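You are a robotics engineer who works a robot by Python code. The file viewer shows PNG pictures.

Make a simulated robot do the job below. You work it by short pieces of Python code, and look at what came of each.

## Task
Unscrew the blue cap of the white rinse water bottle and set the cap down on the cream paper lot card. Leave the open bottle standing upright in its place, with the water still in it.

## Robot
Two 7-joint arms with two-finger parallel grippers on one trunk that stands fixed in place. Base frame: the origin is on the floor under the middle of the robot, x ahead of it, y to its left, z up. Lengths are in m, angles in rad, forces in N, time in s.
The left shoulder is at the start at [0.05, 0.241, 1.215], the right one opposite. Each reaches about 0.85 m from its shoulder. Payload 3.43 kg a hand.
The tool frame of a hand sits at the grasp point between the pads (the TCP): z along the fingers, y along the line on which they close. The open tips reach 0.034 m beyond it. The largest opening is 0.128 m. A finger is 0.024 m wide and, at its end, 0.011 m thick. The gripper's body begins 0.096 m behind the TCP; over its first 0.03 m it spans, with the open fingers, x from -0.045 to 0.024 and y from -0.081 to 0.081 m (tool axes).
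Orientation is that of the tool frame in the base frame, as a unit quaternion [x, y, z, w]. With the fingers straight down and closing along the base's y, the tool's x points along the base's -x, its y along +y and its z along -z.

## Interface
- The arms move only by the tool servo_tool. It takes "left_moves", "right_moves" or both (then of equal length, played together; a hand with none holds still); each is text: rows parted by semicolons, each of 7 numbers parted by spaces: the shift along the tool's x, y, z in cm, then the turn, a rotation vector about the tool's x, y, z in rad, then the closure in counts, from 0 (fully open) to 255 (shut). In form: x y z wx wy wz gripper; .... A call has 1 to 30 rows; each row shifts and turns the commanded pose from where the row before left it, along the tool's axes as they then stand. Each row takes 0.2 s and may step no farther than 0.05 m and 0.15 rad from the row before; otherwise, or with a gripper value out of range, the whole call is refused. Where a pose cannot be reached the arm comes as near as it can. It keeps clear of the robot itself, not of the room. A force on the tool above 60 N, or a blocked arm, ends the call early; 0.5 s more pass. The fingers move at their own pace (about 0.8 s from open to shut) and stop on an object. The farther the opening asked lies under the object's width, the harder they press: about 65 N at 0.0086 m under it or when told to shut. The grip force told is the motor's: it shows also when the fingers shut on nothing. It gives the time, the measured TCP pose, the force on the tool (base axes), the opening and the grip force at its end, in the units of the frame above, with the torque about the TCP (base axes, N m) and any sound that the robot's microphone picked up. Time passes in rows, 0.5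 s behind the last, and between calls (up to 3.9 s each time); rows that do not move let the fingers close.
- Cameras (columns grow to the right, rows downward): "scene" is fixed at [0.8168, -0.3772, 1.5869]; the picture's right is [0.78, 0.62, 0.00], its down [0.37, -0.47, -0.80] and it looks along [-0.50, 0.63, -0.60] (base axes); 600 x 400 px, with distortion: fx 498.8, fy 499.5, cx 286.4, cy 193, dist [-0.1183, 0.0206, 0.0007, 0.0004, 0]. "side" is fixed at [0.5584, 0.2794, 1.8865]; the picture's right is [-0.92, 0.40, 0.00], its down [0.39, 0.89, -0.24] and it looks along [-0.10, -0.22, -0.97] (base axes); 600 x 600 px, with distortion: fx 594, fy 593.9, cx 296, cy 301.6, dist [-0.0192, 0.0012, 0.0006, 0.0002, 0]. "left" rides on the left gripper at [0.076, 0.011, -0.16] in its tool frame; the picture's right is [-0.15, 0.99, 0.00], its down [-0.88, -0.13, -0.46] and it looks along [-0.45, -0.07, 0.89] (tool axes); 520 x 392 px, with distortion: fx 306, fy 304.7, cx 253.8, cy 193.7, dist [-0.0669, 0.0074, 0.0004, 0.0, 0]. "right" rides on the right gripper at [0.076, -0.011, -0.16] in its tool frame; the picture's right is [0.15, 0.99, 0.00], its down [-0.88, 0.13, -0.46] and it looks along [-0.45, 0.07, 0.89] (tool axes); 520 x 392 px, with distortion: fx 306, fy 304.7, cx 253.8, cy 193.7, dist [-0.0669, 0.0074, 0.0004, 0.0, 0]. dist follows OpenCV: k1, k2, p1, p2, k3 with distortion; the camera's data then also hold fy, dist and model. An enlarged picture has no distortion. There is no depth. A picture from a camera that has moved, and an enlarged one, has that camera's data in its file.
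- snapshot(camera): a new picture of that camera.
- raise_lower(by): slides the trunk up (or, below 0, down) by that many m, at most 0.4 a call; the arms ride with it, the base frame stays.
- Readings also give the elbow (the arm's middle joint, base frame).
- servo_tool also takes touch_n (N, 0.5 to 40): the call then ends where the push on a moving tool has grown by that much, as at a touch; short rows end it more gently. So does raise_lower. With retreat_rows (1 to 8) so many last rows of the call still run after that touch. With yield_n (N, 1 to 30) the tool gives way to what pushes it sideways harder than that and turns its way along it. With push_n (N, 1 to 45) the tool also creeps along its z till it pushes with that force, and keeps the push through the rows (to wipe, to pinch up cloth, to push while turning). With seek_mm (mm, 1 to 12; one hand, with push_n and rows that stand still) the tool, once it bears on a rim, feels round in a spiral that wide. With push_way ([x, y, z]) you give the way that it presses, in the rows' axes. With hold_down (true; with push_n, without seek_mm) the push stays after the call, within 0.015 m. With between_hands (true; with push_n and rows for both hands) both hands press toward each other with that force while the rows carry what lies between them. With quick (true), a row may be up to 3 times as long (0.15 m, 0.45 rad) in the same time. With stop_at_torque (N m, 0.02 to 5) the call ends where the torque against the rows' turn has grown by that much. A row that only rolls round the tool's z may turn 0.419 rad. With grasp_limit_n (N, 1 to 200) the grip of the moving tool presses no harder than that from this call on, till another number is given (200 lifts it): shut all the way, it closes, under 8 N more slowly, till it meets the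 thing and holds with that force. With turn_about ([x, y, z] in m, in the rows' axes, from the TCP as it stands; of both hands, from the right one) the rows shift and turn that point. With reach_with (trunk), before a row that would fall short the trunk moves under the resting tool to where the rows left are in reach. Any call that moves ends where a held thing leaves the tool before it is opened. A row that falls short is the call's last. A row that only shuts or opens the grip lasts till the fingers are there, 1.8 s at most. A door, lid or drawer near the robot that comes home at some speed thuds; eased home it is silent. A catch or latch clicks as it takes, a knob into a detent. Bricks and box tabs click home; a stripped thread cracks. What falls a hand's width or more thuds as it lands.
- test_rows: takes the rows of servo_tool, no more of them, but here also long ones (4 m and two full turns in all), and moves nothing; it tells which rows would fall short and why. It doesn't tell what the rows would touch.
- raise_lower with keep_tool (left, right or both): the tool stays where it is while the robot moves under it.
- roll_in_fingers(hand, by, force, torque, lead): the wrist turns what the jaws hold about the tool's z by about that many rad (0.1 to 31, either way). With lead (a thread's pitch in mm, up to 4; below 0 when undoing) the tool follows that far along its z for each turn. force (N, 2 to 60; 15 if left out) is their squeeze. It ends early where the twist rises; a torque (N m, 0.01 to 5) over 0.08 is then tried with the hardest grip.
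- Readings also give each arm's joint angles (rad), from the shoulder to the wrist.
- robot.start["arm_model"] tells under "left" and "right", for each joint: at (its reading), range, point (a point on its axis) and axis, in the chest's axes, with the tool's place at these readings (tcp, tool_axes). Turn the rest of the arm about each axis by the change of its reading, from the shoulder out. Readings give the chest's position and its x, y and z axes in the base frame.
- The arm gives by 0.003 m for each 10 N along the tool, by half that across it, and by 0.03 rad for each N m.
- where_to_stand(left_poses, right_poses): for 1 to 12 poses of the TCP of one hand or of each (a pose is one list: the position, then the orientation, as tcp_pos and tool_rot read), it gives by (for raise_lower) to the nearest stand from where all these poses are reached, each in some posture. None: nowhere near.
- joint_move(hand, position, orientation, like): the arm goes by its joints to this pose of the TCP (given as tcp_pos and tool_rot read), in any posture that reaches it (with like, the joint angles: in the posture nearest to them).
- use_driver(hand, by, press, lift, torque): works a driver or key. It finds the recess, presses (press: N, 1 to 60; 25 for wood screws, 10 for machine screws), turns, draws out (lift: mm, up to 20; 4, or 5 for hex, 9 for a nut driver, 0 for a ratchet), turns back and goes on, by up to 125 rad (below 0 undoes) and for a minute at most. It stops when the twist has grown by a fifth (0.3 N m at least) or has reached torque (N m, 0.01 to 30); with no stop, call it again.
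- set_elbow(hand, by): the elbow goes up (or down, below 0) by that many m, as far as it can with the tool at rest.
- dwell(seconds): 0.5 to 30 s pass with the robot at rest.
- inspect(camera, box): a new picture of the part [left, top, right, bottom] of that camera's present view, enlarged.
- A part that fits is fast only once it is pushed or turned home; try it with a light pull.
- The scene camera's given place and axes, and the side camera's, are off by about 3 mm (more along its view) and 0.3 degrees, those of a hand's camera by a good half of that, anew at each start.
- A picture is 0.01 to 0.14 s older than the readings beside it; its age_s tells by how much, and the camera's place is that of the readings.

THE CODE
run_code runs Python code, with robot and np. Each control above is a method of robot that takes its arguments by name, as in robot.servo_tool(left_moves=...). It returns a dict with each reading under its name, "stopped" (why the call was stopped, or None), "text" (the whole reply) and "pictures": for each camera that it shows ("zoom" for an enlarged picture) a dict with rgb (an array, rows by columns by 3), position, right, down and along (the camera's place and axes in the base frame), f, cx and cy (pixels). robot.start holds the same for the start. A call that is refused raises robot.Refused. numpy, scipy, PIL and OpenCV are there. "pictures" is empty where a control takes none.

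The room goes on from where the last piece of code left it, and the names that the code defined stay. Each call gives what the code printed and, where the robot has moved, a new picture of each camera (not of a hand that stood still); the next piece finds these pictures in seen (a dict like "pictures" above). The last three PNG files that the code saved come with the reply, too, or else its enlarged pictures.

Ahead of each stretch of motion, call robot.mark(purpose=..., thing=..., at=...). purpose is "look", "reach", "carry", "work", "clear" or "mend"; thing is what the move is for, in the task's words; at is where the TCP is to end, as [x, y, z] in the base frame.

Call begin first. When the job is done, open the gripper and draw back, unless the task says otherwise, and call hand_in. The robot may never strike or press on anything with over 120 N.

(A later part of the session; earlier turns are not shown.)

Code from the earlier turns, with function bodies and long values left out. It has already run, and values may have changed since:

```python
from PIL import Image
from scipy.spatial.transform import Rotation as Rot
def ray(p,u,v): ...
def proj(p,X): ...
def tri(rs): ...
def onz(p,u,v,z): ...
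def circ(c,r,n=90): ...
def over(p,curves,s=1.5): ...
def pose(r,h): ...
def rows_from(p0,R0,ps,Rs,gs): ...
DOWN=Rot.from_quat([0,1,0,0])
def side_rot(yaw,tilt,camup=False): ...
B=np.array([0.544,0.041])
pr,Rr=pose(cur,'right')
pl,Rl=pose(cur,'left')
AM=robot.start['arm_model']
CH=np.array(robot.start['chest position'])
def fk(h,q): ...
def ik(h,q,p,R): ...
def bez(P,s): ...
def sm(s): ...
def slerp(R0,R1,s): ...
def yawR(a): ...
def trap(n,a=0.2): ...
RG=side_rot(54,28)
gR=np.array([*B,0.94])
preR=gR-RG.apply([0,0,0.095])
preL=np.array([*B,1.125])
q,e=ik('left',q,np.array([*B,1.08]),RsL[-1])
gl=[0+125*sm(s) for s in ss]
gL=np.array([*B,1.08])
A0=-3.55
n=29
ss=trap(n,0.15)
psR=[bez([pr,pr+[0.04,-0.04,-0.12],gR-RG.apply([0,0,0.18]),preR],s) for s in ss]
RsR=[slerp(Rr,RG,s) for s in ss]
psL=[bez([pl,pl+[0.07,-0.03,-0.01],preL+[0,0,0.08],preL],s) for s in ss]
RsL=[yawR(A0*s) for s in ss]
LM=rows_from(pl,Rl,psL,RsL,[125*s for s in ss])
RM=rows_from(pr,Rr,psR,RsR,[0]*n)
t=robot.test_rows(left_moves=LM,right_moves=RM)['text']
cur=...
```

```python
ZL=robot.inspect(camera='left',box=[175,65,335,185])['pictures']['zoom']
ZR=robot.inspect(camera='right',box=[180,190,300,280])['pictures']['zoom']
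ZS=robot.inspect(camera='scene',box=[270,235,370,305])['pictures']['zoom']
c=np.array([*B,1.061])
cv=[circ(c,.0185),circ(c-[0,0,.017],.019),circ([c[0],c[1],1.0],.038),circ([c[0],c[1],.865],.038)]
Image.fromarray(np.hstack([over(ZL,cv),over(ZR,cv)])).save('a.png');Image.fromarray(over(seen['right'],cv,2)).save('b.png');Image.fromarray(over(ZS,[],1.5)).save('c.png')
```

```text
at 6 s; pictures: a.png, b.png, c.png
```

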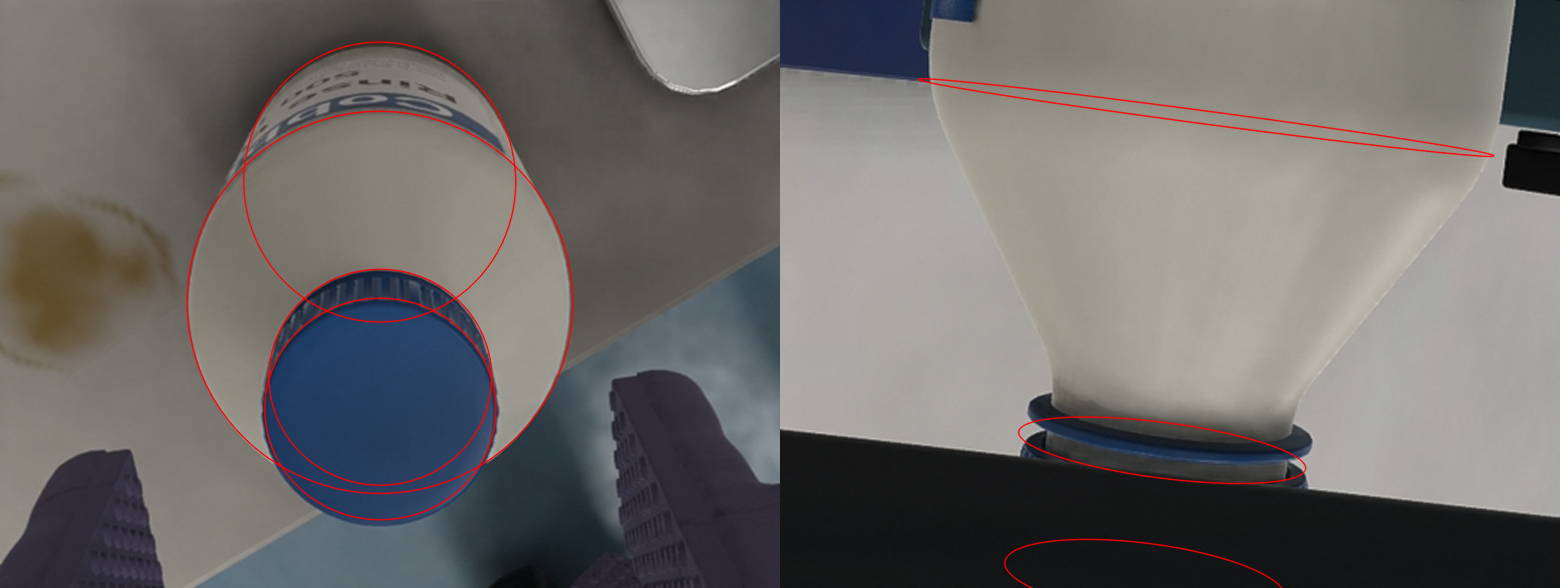

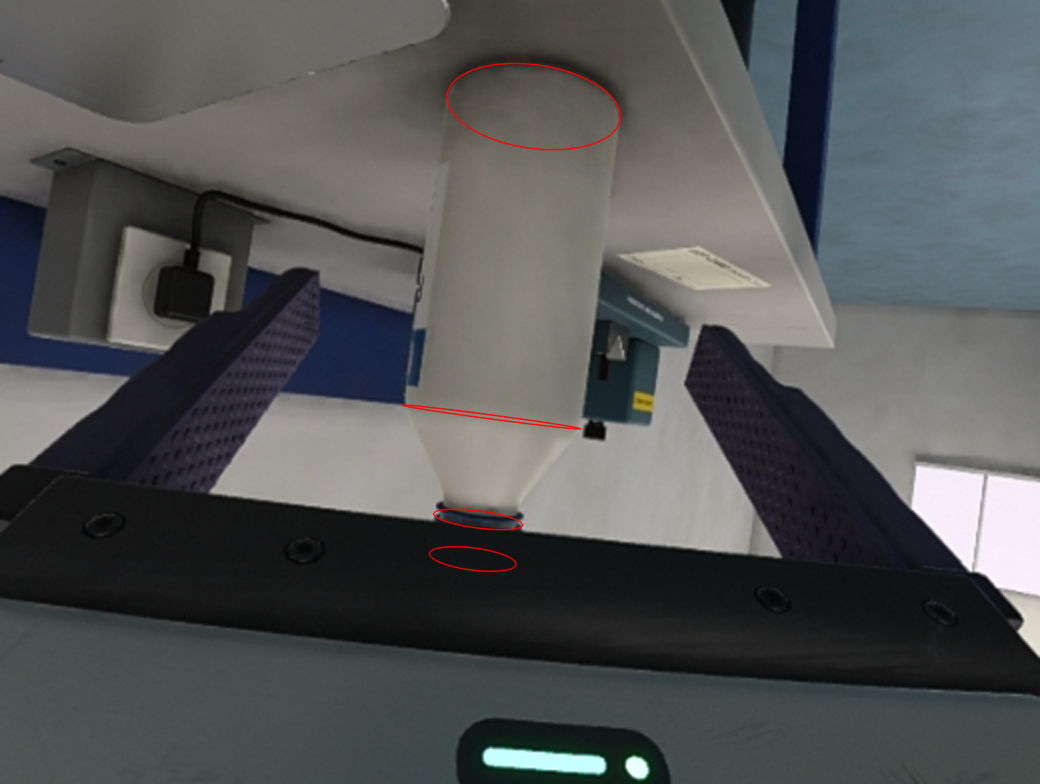

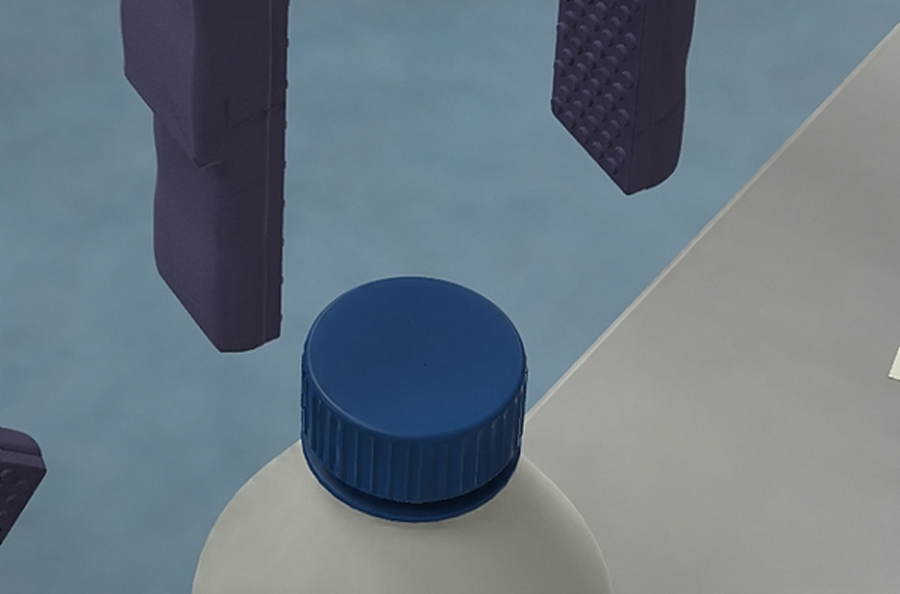

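```python
B=np.array([0.5436,0.0413]);gR=np.array([*B,0.94]);gL=np.array([*B,1.082])
pr,Rr=pose(cur,'right');pl,Rl=pose(cur,'left')
n=8;ss=trap(n,0.3)
RM=rows_from(pr,Rr,[pr+(gR-pr)*s for s in ss]+[gR],[slerp(Rr,RG,s) for s in ss]+[RG],[50*s for s in ss]+[255])
LM=rows_from(pl,Rl,[pl+(gL-pl)*s for s in ss]+[gL],[slerp(Rl,yawR(A0),s) for s in ss]+[yawR(A0)],[125+20*s for s in ss]+[145])
robot.mark(purpose='reach',thing='white rinse water bottle',at=gR.tolist())
cur=robot.servo_tool(left_moves=LM,right_moves=RM,grasp_limit_n=30);print(cur['text'])
```

```text
clock: 10.2
left_tcp_pos: [0.5425, 0.041, 1.0808]
left_tool_rot: [0.979, -0.206, -0.003, -0.002]
left_ft_force: [-0.3, 0.1, -0.3]
left_moment: [0.0, 0.02, 0.01]
left_grip_width: 0.0552
left_grip_force: 0.1
left_joint angles: [1.785, 0.152, -1.588, 1.082, 1.754, -1.689, -2.616]
left_elbow: [0.3546, 0.2684, 1.2819]
right_tcp_pos: [0.5419, 0.041, 0.9397]
right_tool_rot: [-0.388, 0.764, 0.235, 0.458]
right_ft_force: [0.2, -0.5, -0.6]
right_moment: [-0.01, -0.01, 0.02]
right_grip_width: 0.0741
right_grip_force: 26.9
right_joint angles: [1.243, 0.581, -1.684, 1.756, -2.655, 0.37, -2.283]
right_elbow: [0.3052, -0.394, 1.1256]
left joints allow a turn about the tool's z of: [0.349, -5.76]
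right joints allow a turn about the tool's z of: [4.538, -1.047]
trunk travel left (down, up): [-0.386, 0.015]
chest position: [-0.0004, 0.0004, 1.2155]
chest axes: [[1.0, 0.0, 0.0], [0.0, 1.0, 0.0], [0.0, 0.0, 1.0]]
at 10 s; pictures: scene, right, left, side
```

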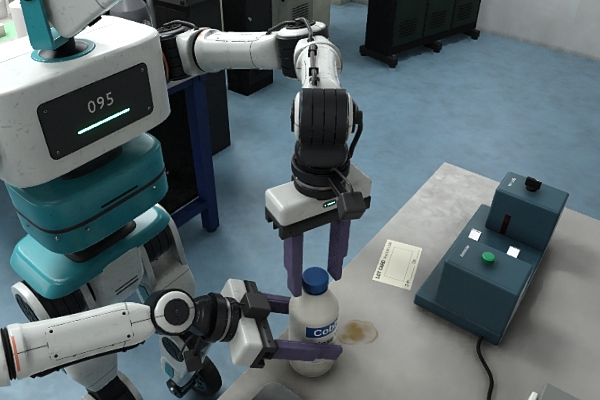

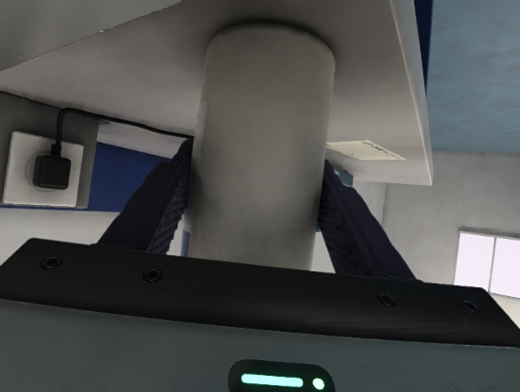

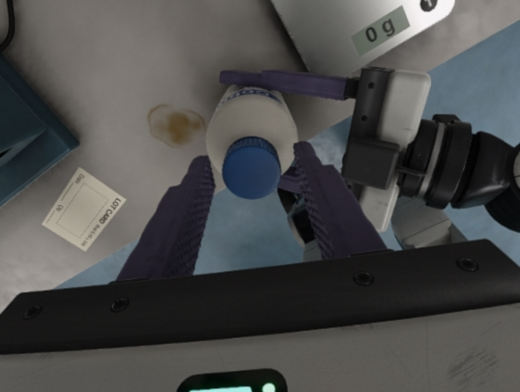

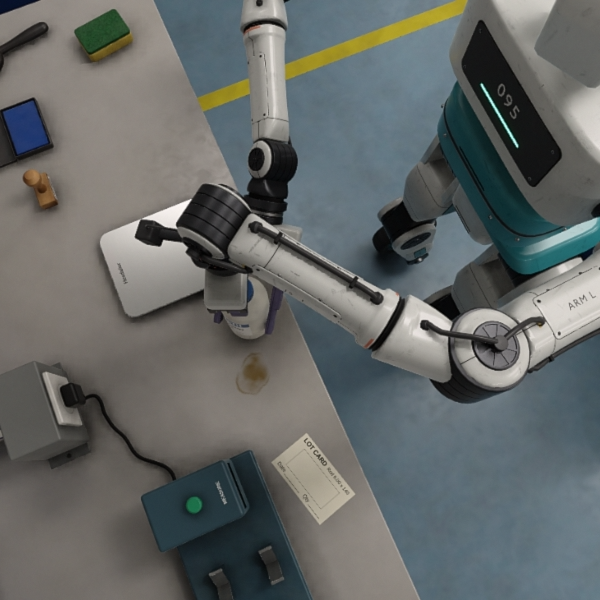

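```python
ZL=robot.inspect(camera='left',box=[175,100,335,220])['pictures']['zoom']
ZS=robot.inspect(camera='scene',box=[240,245,370,335])['pictures']['zoom']
pl,Rl=pose(cur,'left');print(pl,Rl.as_matrix())
c=np.array([*B,1.062])
cv=[circ(c,.0185),circ(c-[0,0,.016],.019)]
w=cur['left_grip_width']/2
cv+= [pl+Rl.apply([[-.012,s*w,.034],[.012,s*w,.034]]) for s in (-1,1)]
Image.fromarray(over(ZL,cv)).save('a.png');Image.fromarray(over(ZS,cv)).save('b.png')
```

```text
[0.542 0.041 1.081] [[ 0.915 -0.403 -0.005]
 [-0.403 -0.915  0.005]
 [-0.007 -0.003 -1.   ]]
at 10 s; pictures: a.png, b.png
```

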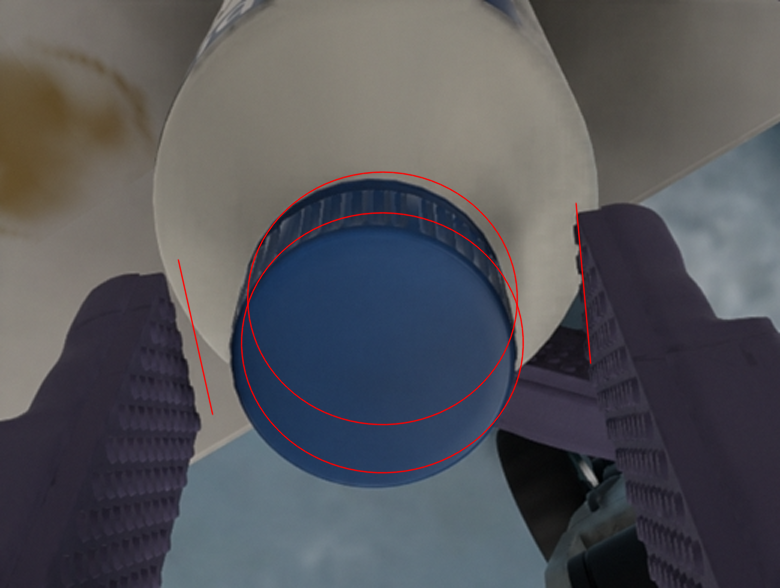

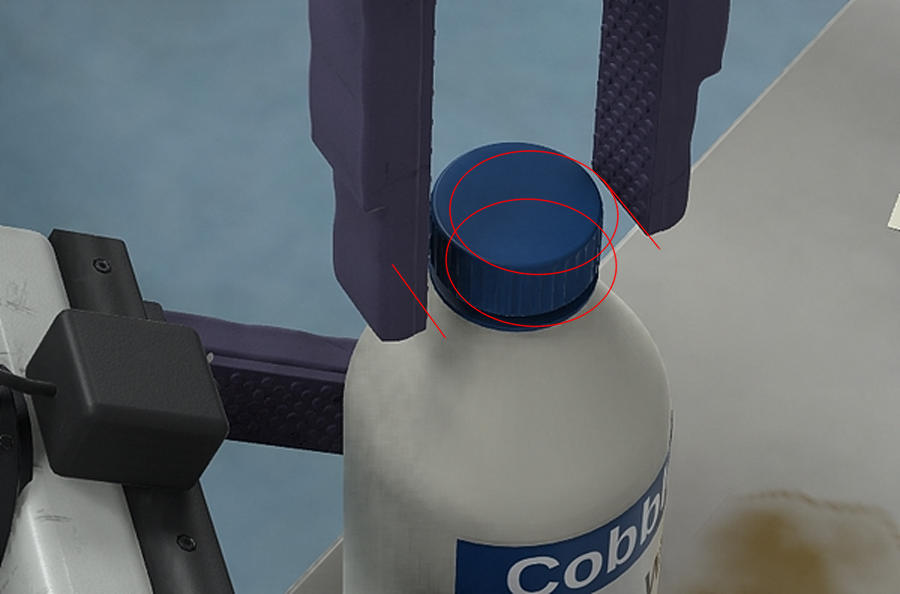

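```python
robot.mark(purpose='reach',thing='blue cap',at=[0.5425,0.041,1.0818])
p1=pl+[0,0,0.001];R1=slerp(Rl,yawR(A0),0.7)
cur=robot.servo_tool(left_moves=rows_from(pl,Rl,[p1,p1],[R1,R1],[165,255]),grasp_limit_n=55);print(cur['text'])
if 0.032<cur['left_grip_width']<0.041:
    robot.mark(purpose='work',thing='blue cap',at=[0.5425,0.041,1.0826])
    def turn(steps,pitch=0.3): return '; '.join('0 0 %.4f 0 0 %.4f 255'%(-pitch*a/(2*np.pi),-a) for a in steps)
    cur=robot.servo_tool(left_moves=turn([0.05,0.08,0.12]+[0.145]*9),stop_at_torque=2.5);print(cur['text'])
```

```text
clock: 11.1
left_tcp_pos: [0.5429, 0.0413, 1.0819]
left_tool_rot: [0.98, -0.201, 0.001, 0.0]
left_ft_force: [0.7, 2.1, -0.2]
left_moment: [0.01, -0.03, 0.01]
left_grip_width: 0.0367
left_grip_force: 35.8
left_joint angles: [1.785, 0.162, -1.587, 1.096, 1.751, -1.682, -2.604]
left_elbow: [0.3515, 0.2702, 1.2805]
right_tcp_pos: [0.5418, 0.0409, 0.9397]
right_tool_rot: [-0.388, 0.765, 0.235, 0.458]
right_ft_force: [-0.2, -0.8, 0.4]
right_moment: [-0.04, 0.0, -0.02]
right_grip_width: 0.0741
right_grip_force: 26.5
right_joint angles: [1.241, 0.583, -1.682, 1.756, -2.656, 0.372, -2.281]
right_elbow: [0.3052, -0.394, 1.1256]
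left joints allow a turn about the tool's z of: [0.349, -5.76]
trunk travel left (down, up): [-0.386, 0.015]
chest position: [-0.0004, 0.0005, 1.2155]
chest axes: [[1.0, 0.0, 0.0], [0.0, 1.0, -0.0001], [0.0, 0.0001, 1.0]]
clock: 14.0
left_tcp_pos: [0.5441, 0.0401, 1.0823]
left_tool_rot: [0.84, 0.543, 0.002, -0.002]
left_ft_force: [0.0, 1.2, 0.7]
left_moment: [0.01, -0.01, -0.01]
left_grip_width: 0.0364
left_grip_force: 50.7
left_joint angles: [1.847, 0.148, -1.693, 1.087, 1.843, -1.634, -1.063]
left_elbow: [0.3498, 0.2667, 1.2949]
right_tcp_pos: [0.5423, 0.0406, 0.9396]
right_tool_rot: [-0.388, 0.762, 0.237, 0.46]
right_ft_force: [-0.5, -2.2, 0.3]
right_moment: [0.04, 0.0, 0.01]
right_grip_width: 0.0726
right_grip_force: 32.9
right_joint angles: [1.236, 0.585, -1.681, 1.752, -2.662, 0.361, -2.283]
right_elbow: [0.3019, -0.3959, 1.1256]
left joints allow a turn about the tool's z of: [1.92, -4.189]
trunk travel left (down, up): [-0.386, 0.015]
chest position: [-0.0004, 0.0004, 1.2156]
chest axes: [[1.0, 0.0, 0.0], [0.0, 1.0, 0.0], [0.0, 0.0, 1.0]]
at 14 s; pictures: scene, left, side
```

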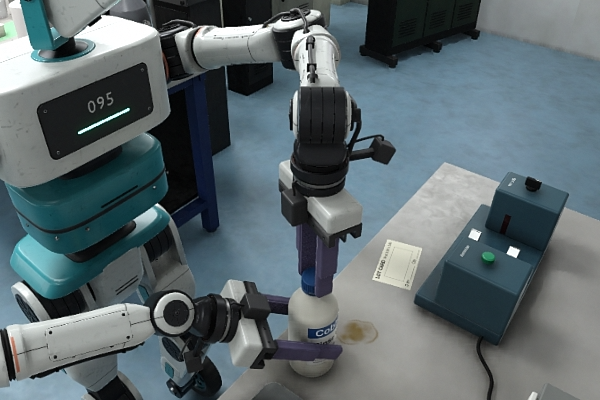

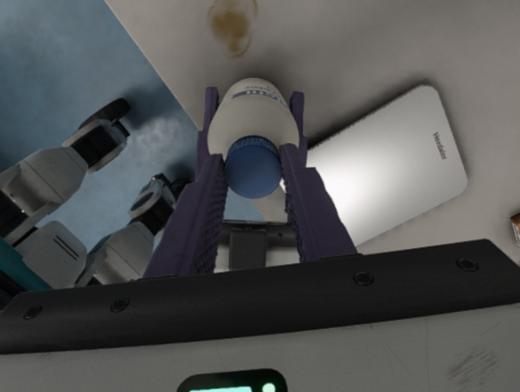

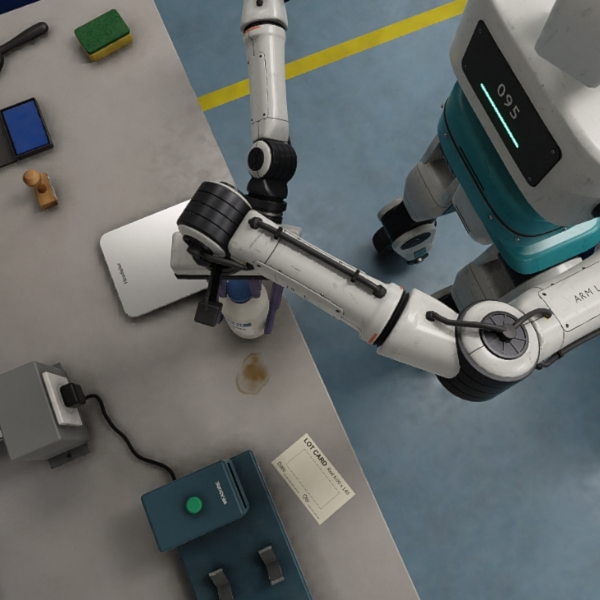

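```python
robot.mark(purpose='work',thing='blue cap',at=[0.5435,0.041,1.0843])
st=[0.08]+[0.145]*26+[0.1,0.05];print(sum(st))
cur=robot.servo_tool(left_moves=turn(st),stop_at_torque=1.5);print(cur['text'])
ZS=robot.inspect(camera='scene',box=[270,245,370,315])['pictures']['zoom']
ZL=robot.inspect(camera='left',box=[175,100,335,220])['pictures']['zoom']
```

```text
3.9999999999999996
clock: 20.2
left_tcp_pos: [0.5436, 0.0399, 1.0866]
left_tool_rot: [0.845, -0.535, 0.0, 0.001]
left_ft_force: [0.8, 0.4, 0.2]
left_moment: [0.02, 0.02, 0.0]
left_grip_width: 0.0364
left_grip_force: 50.6
left_joint angles: [2.049, 0.091, -2.07, 1.089, 2.204, -1.436, 2.843]
left_elbow: [0.3316, 0.2519, 1.3502]
right_tcp_pos: [0.5421, 0.0413, 0.9395]
right_tool_rot: [-0.389, 0.763, 0.234, 0.459]
right_ft_force: [-0.1, -0.1, -0.5]
right_moment: [-0.1, -0.01, 0.03]
right_grip_width: 0.0726
right_grip_force: 33.0
right_joint angles: [1.236, 0.581, -1.681, 1.752, -2.663, 0.368, -2.285]
right_elbow: [0.3019, -0.3959, 1.1256]
left joints allow a turn about the tool's z of: [5.934, -0.175]
trunk travel left (down, up): [-0.386, 0.015]
chest position: [0.0007, 0.0001, 1.2155]
chest axes: [[1.0, 0.0, 0.0], [0.0, 1.0, 0.0], [0.0, 0.0, 1.0]]
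at 20 s; pictures: scene, left, side, 042_zoom.png, 043_zoom.png
```

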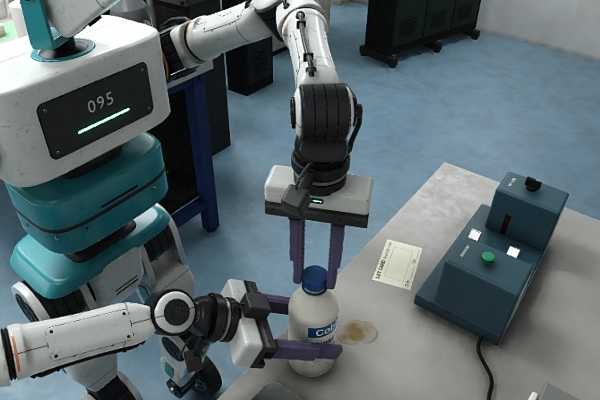

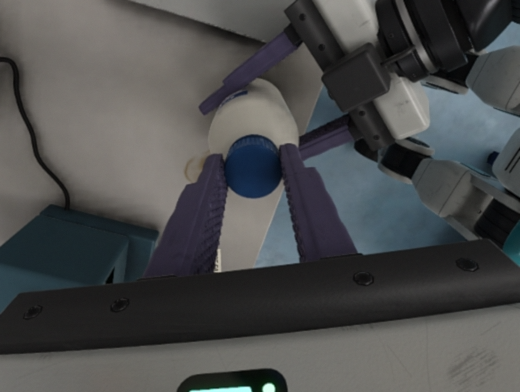

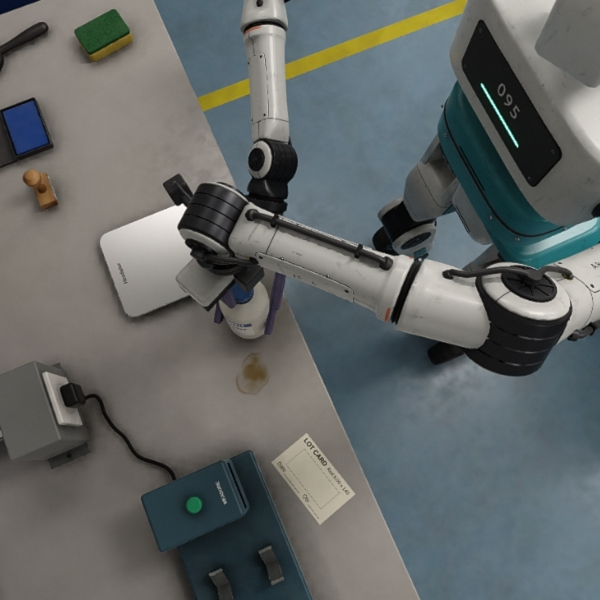

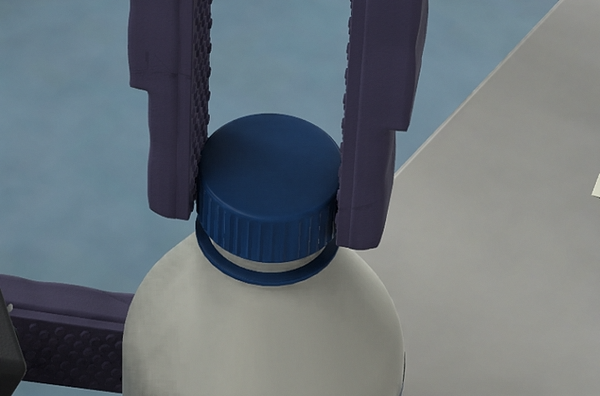

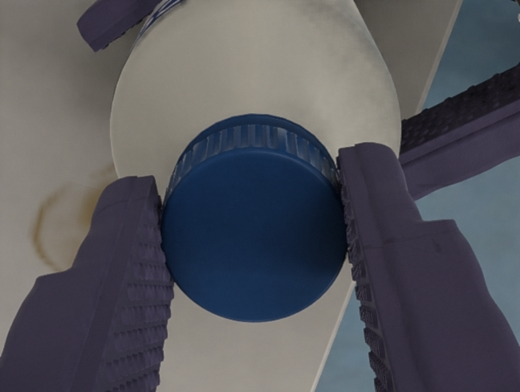

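```python
robot.mark(purpose='work',thing='blue cap',at=[0.5436,0.040,1.1066])
cur=robot.servo_tool(left_moves='; '.join(['0 0 -0.15 0 0 0 255']*4+['0 0 -0.35 0 0 0 255']*4),touch_n=5);print(cur['text'])
ZS=robot.inspect(camera='scene',box=[270,235,370,305])['pictures']['zoom']
```

```text
clock: 22.1
left_tcp_pos: [0.5432, 0.041, 1.1063]
left_tool_rot: [0.843, -0.538, 0.001, 0.0]
left_ft_force: [0.2, -0.7, 0.5]
left_moment: [0.0, -0.01, 0.01]
left_grip_width: 0.0364
left_grip_force: 50.4
left_joint angles: [2.07, 0.086, -2.049, 1.054, 2.213, -1.484, 2.826]
left_elbow: [0.3289, 0.2485, 1.3559]
right_tcp_pos: [0.5422, 0.0413, 0.9395]
right_tool_rot: [-0.389, 0.763, 0.234, 0.459]
right_ft_force: [-0.1, 0.2, -0.2]
right_moment: [-0.05, -0.02, -0.04]
right_grip_width: 0.0726
right_grip_force: 33.0
right_joint angles: [1.236, 0.581, -1.681, 1.752, -2.663, 0.368, -2.285]
right_elbow: [0.3019, -0.3959, 1.1256]
left joints allow a turn about the tool's z of: [5.934, -0.175]
trunk travel left (down, up): [-0.386, 0.015]
chest position: [0.0007, 0.0002, 1.2155]
chest axes: [[1.0, 0.0, 0.0], [0.0, 1.0, -0.0001], [0.0, 0.0001, 1.0]]
at 22 s; pictures: scene, left, side, 046_zoom.png
```

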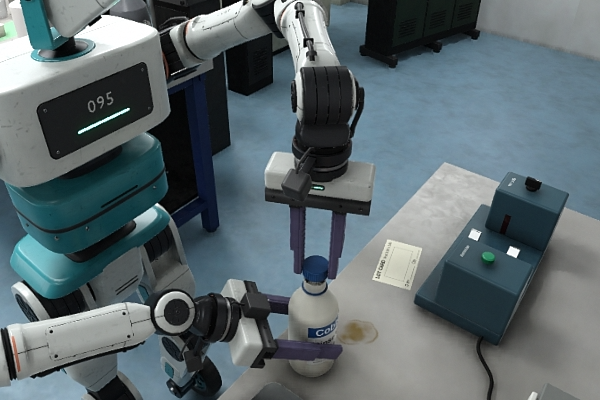

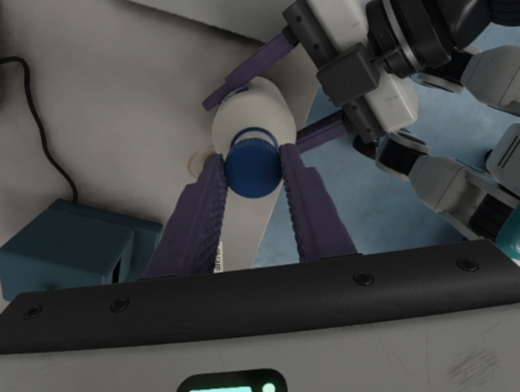

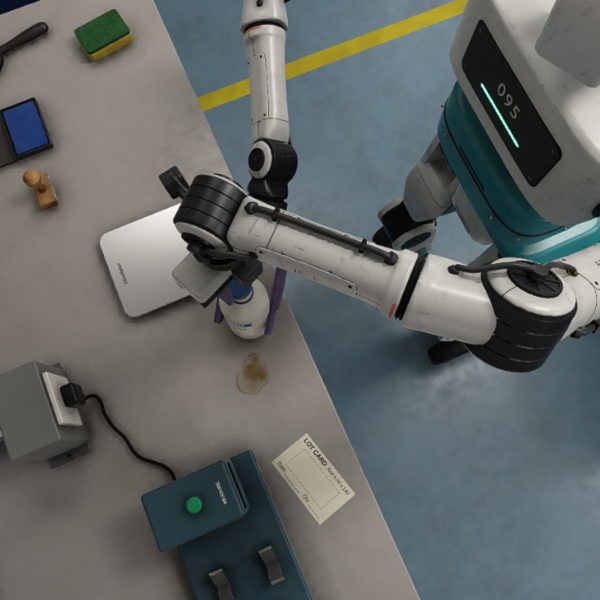

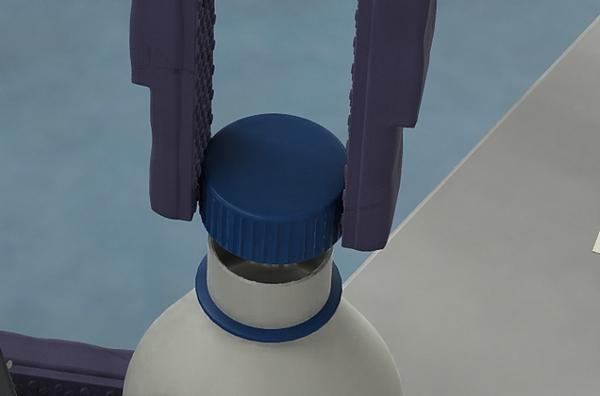

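```python
pl,Rl=pose(cur,'left')
C=np.array([0.547,0.334]);top=np.array([*C,0.910])
n=20;ss=trap(n,0.25);sr=np.r_[trap(16,0.2),np.ones(4)]
ps=[bez([pl,pl+[0,0.03,0.05],[*C,1.17],[*C,1.02],top],s) for s in ss];Rs=[slerp(Rl,yawR(0.2),s) for s in sr]
print(np.array(ps));print(np.linalg.norm(np.diff([pl]+ps,axis=0),axis=1).max())
LM=rows_from(pl,Rl,ps,Rs,[255]*n)
t=robot.test_rows(left_moves=LM)['text'];print(t)
if t.startswith('every'):
    robot.mark(purpose='carry',thing='blue cap',at=[*C.tolist(),0.897])
    cur=robot.servo_tool(left_moves=LM);print(cur['text'])
    ZS=robot.inspect(camera='scene',box=[350,225,450,300])['pictures']['zoom']
```

```text
[[0.543 0.042 1.108]
 [0.543 0.045 1.111]
 [0.543 0.053 1.117]
 [0.543 0.067 1.125]
 [0.544 0.091 1.131]
 [0.544 0.122 1.136]
 [0.545 0.155 1.136]
 [0.545 0.189 1.131]
 [0.545 0.221 1.122]
 [0.546 0.25  1.109]
 [0.546 0.275 1.091]
 [0.546 0.296 1.069]
 [0.547 0.312 1.044]
 [0.547 0.323 1.016]
 [0.547 0.33  0.986]
 [0.547 0.333 0.959]
 [0.547 0.334 0.937]
 [0.547 0.334 0.922]
 [0.547 0.334 0.913]
 [0.547 0.334 0.91 ]]
0.03376050307615876
every row is in reach
clock: 26.4
left_tcp_pos: [0.5476, 0.3341, 0.9104]
left_tool_rot: [-0.104, 0.995, 0.003, 0.002]
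left_ft_force: [-1.0, 0.6, 0.1]
left_moment: [-0.04, -0.03, 0.02]
left_grip_width: 0.0364
left_grip_force: 50.9
left_joint angles: [1.726, 0.766, -2.068, 1.302, 1.785, -1.232, 0.679]
left_elbow: [0.2841, 0.4424, 1.2429]
right_tcp_pos: [0.5421, 0.0411, 0.9395]
right_tool_rot: [-0.389, 0.763, 0.234, 0.459]
right_ft_force: [0.7, -0.3, -0.1]
right_moment: [-0.08, -0.01, -0.01]
right_grip_width: 0.0726
right_grip_force: 32.7
right_joint angles: [1.236, 0.581, -1.681, 1.754, -2.663, 0.37, -2.285]
right_elbow: [0.3019, -0.3959, 1.1256]
left joints allow a turn about the tool's z of: [3.665, -2.443]
trunk travel left (down, up): [-0.386, 0.015]
chest position: [0.0007, 0.0001, 1.2154]
chest axes: [[1.0, 0.0, 0.0], [0.0, 1.0, 0.0], [0.0, 0.0, 1.0]]
at 26 s; pictures: scene, left, side, 050_zoom.png
```

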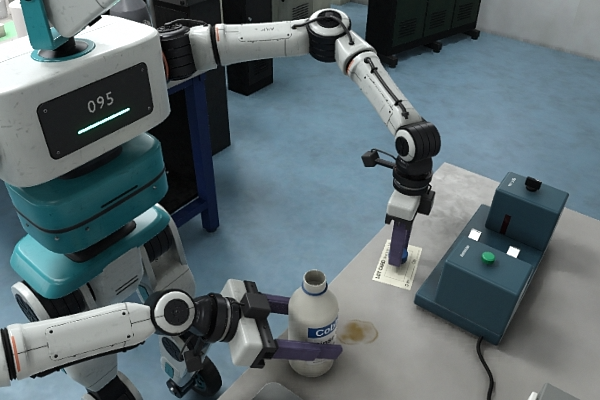

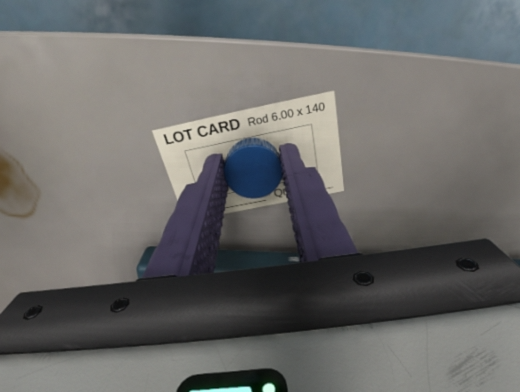

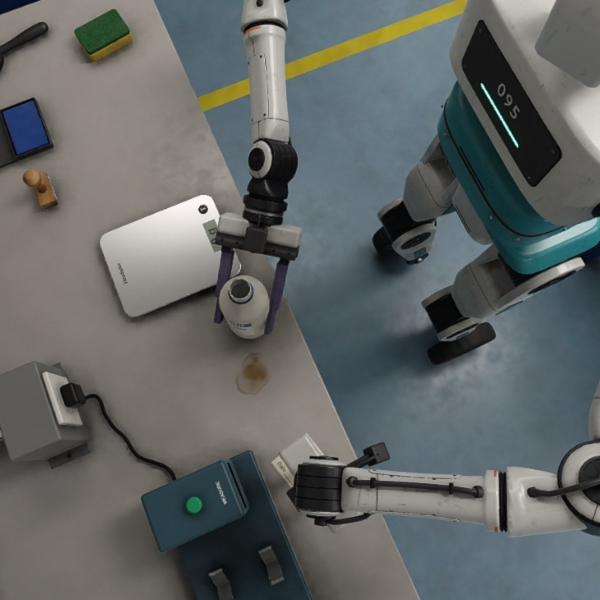

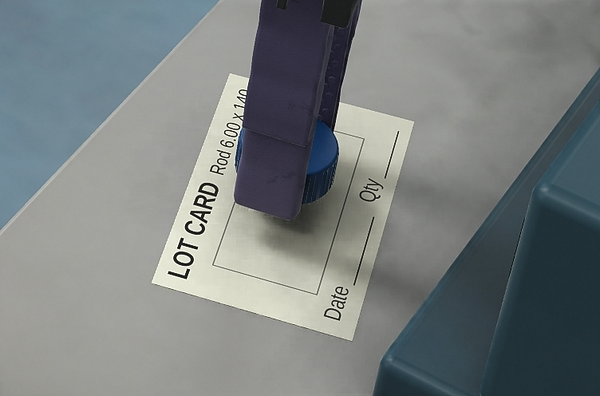

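```python
robot.mark(purpose='carry',thing='blue cap',at=[0.5476,0.334,0.896])
cur=robot.servo_tool(left_moves='; '.join(['0 0 0.4 0 0 0 255']*2+['0 0 0.15 0 0 0 255']*10),touch_n=3);print(cur['text'])
ZS=robot.inspect(camera='scene',box=[350,225,450,300])['pictures']['zoom']
```

```text
clock: 28.4
left_tcp_pos: [0.5476, 0.3329, 0.8976]
left_tool_rot: [-0.103, 0.995, 0.003, 0.002]
left_ft_force: [0.7, -0.2, 0.7]
left_moment: [-0.02, 0.0, -0.02]
left_grip_width: 0.0364
left_grip_force: 51.0
left_joint angles: [1.698, 0.761, -2.066, 1.293, 1.775, -1.21, 0.679]
left_elbow: [0.2862, 0.4416, 1.2367]
right_tcp_pos: [0.5421, 0.0411, 0.9395]
right_tool_rot: [-0.389, 0.763, 0.234, 0.459]
right_ft_force: [-0.8, -0.5, -0.3]
right_moment: [-0.1, 0.01, 0.03]
right_grip_width: 0.0726
right_grip_force: 32.8
right_joint angles: [1.237, 0.581, -1.681, 1.754, -2.663, 0.368, -2.285]
right_elbow: [0.3019, -0.3959, 1.1256]
left joints allow a turn about the tool's z of: [3.665, -2.443]
trunk travel left (down, up): [-0.387, 0.014]
chest position: [0.0007, 0.0001, 1.2154]
chest axes: [[1.0, 0.0, 0.0], [0.0, 1.0, 0.0], [0.0, 0.0, 1.0]]
stopped in row 7 (left hand): the force on the tool changed by as much as was asked; the commanded pose now lies on the row's line, as far along as the tool got
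at 28 s; pictures: scene, left, side, 053_zoom.png
```

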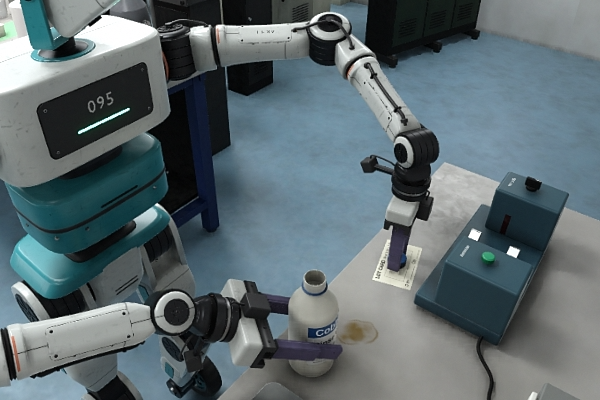

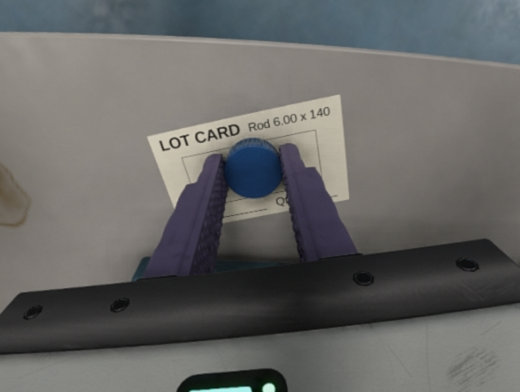

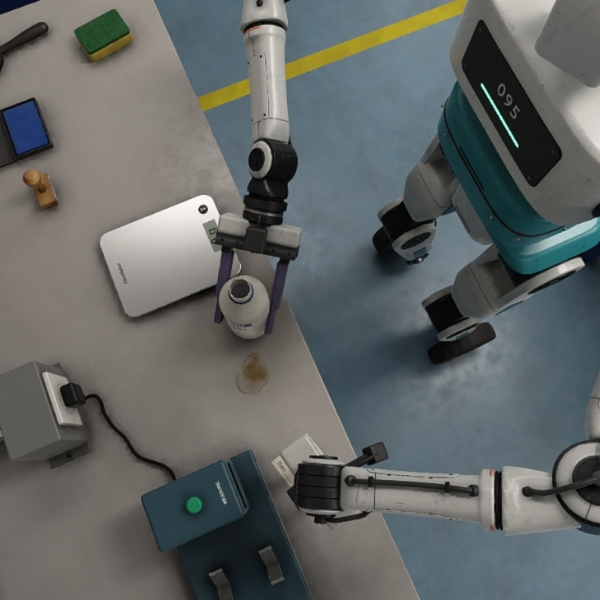

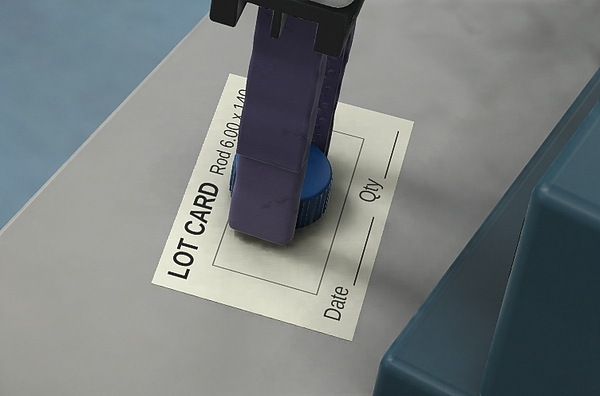

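```python
pl,Rl=pose(cur,'left');pr,Rr=pose(cur,'right')
n=9;ss=trap(n,0.3)
eL=pl+[-0.04,0,0.16];eR=pr-Rr.apply([0,0,0.15])+[0,0,0.01]
LM=rows_from(pl,Rl,[pl]+[bez([pl,pl+[0,0,0.08],eL],s) for s in ss],[Rl]*(n+1),[110]+[110*(1-s) for s in ss])
RM=rows_from(pr,Rr,[pr]+[pr+(eR-pr)*s for s in ss],[Rr]*(n+1),[0]*(n+1))
t=robot.test_rows(left_moves=LM,right_moves=RM)['text'];print(t)
if t.startswith('every'):
    robot.mark(purpose='clear',thing='blue cap and white rinse water bottle',at=eL.tolist())
    cur=robot.servo_tool(left_moves=LM,right_moves=RM);print(cur['text'])
    a=robot.inspect(camera='scene',box=[260,255,370,390]);b=robot.inspect(camera='side',box=[195,255,295,355]);c=robot.inspect(camera='scene',box=[350,225,450,300])
```

```text
every row is in reach
clock: 31.4
left_tcp_pos: [0.5062, 0.3353, 1.0566]
left_tool_rot: [-0.102, 0.995, 0.0, 0.001]
left_ft_force: [-0.4, 0.1, -0.5]
left_moment: [-0.01, 0.01, -0.01]
left_grip_width: 0.1261
left_grip_force: 0.0
left_joint angles: [2.019, 0.904, -1.983, 1.506, 1.847, -1.538, 0.744]
left_elbow: [0.2379, 0.4759, 1.2988]
right_tcp_pos: [0.4656, -0.0667, 1.0203]
right_tool_rot: [-0.387, 0.764, 0.233, 0.46]
right_ft_force: [0.1, -0.5, -0.8]
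right_moment: [0.0, -0.04, 0.04]
right_grip_width: 0.1278
right_grip_force: 0.0
right_joint angles: [1.443, 1.059, -1.745, 2.232, -2.435, 0.387, -2.419]
right_elbow: [0.2178, -0.5018, 1.1923]
left joints allow a turn about the tool's z of: [3.665, -2.269]
right joints allow a turn about the tool's z of: [6.283, -1.047]
trunk travel left (down, up): [-0.387, 0.014]
chest position: [0.0007, 0.0001, 1.2152]
chest axes: [[1.0, 0.0, 0.0], [0.0, 1.0, 0.0], [0.0, 0.0, 1.0]]
at 31 s; pictures: scene, right, left, side, 057_zoom.png, 058_zoom.png, 059_zoom.png
```

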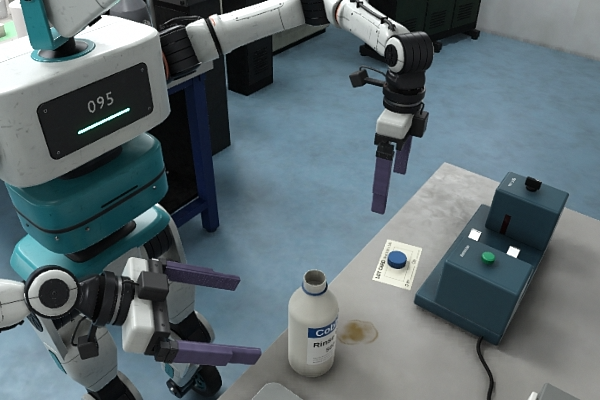

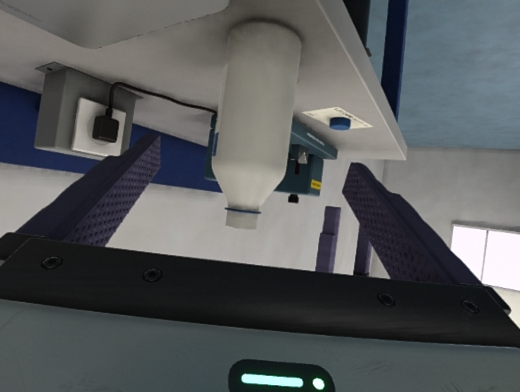

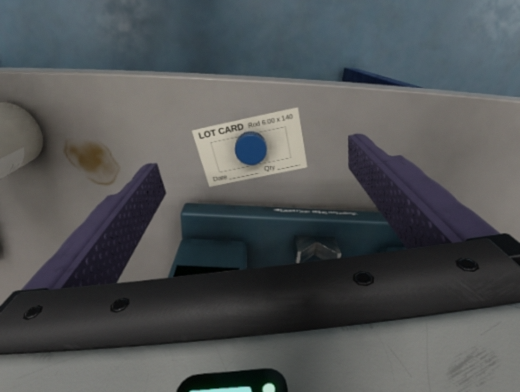

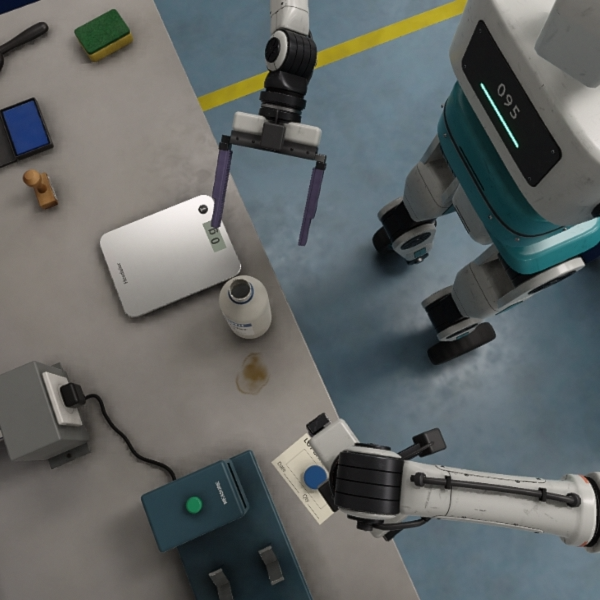

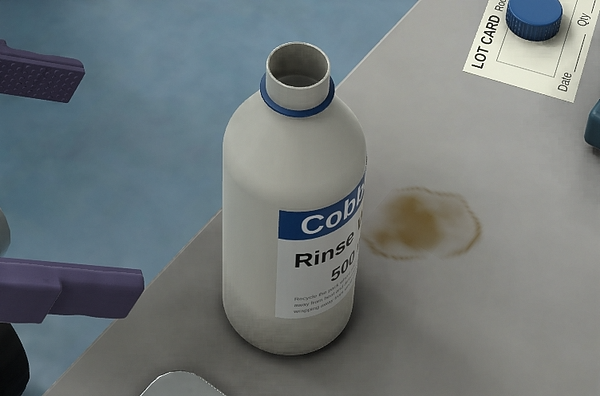

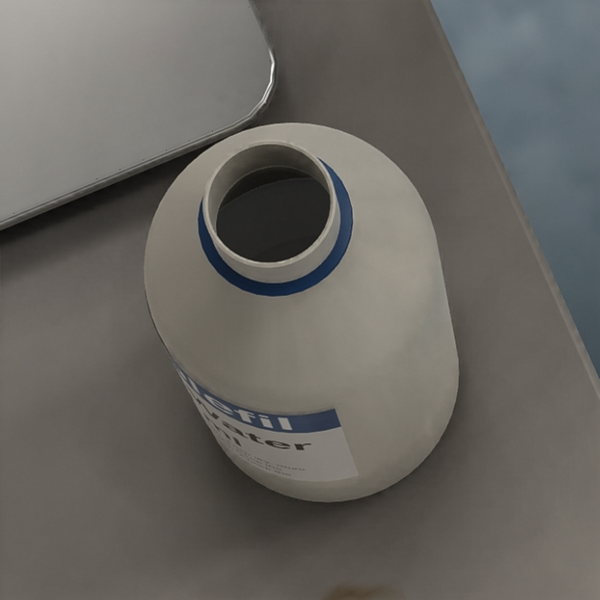

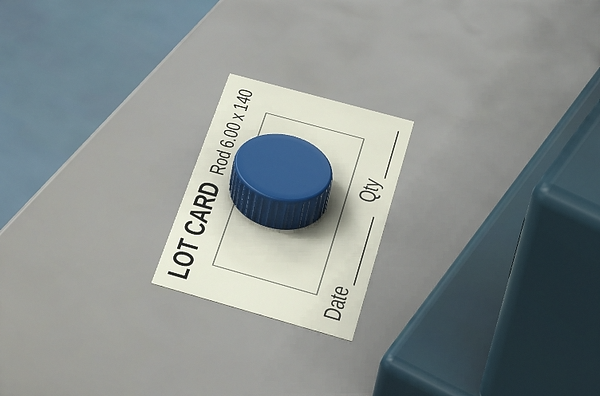

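Request:
hand_in()

```text
Handed in.
```

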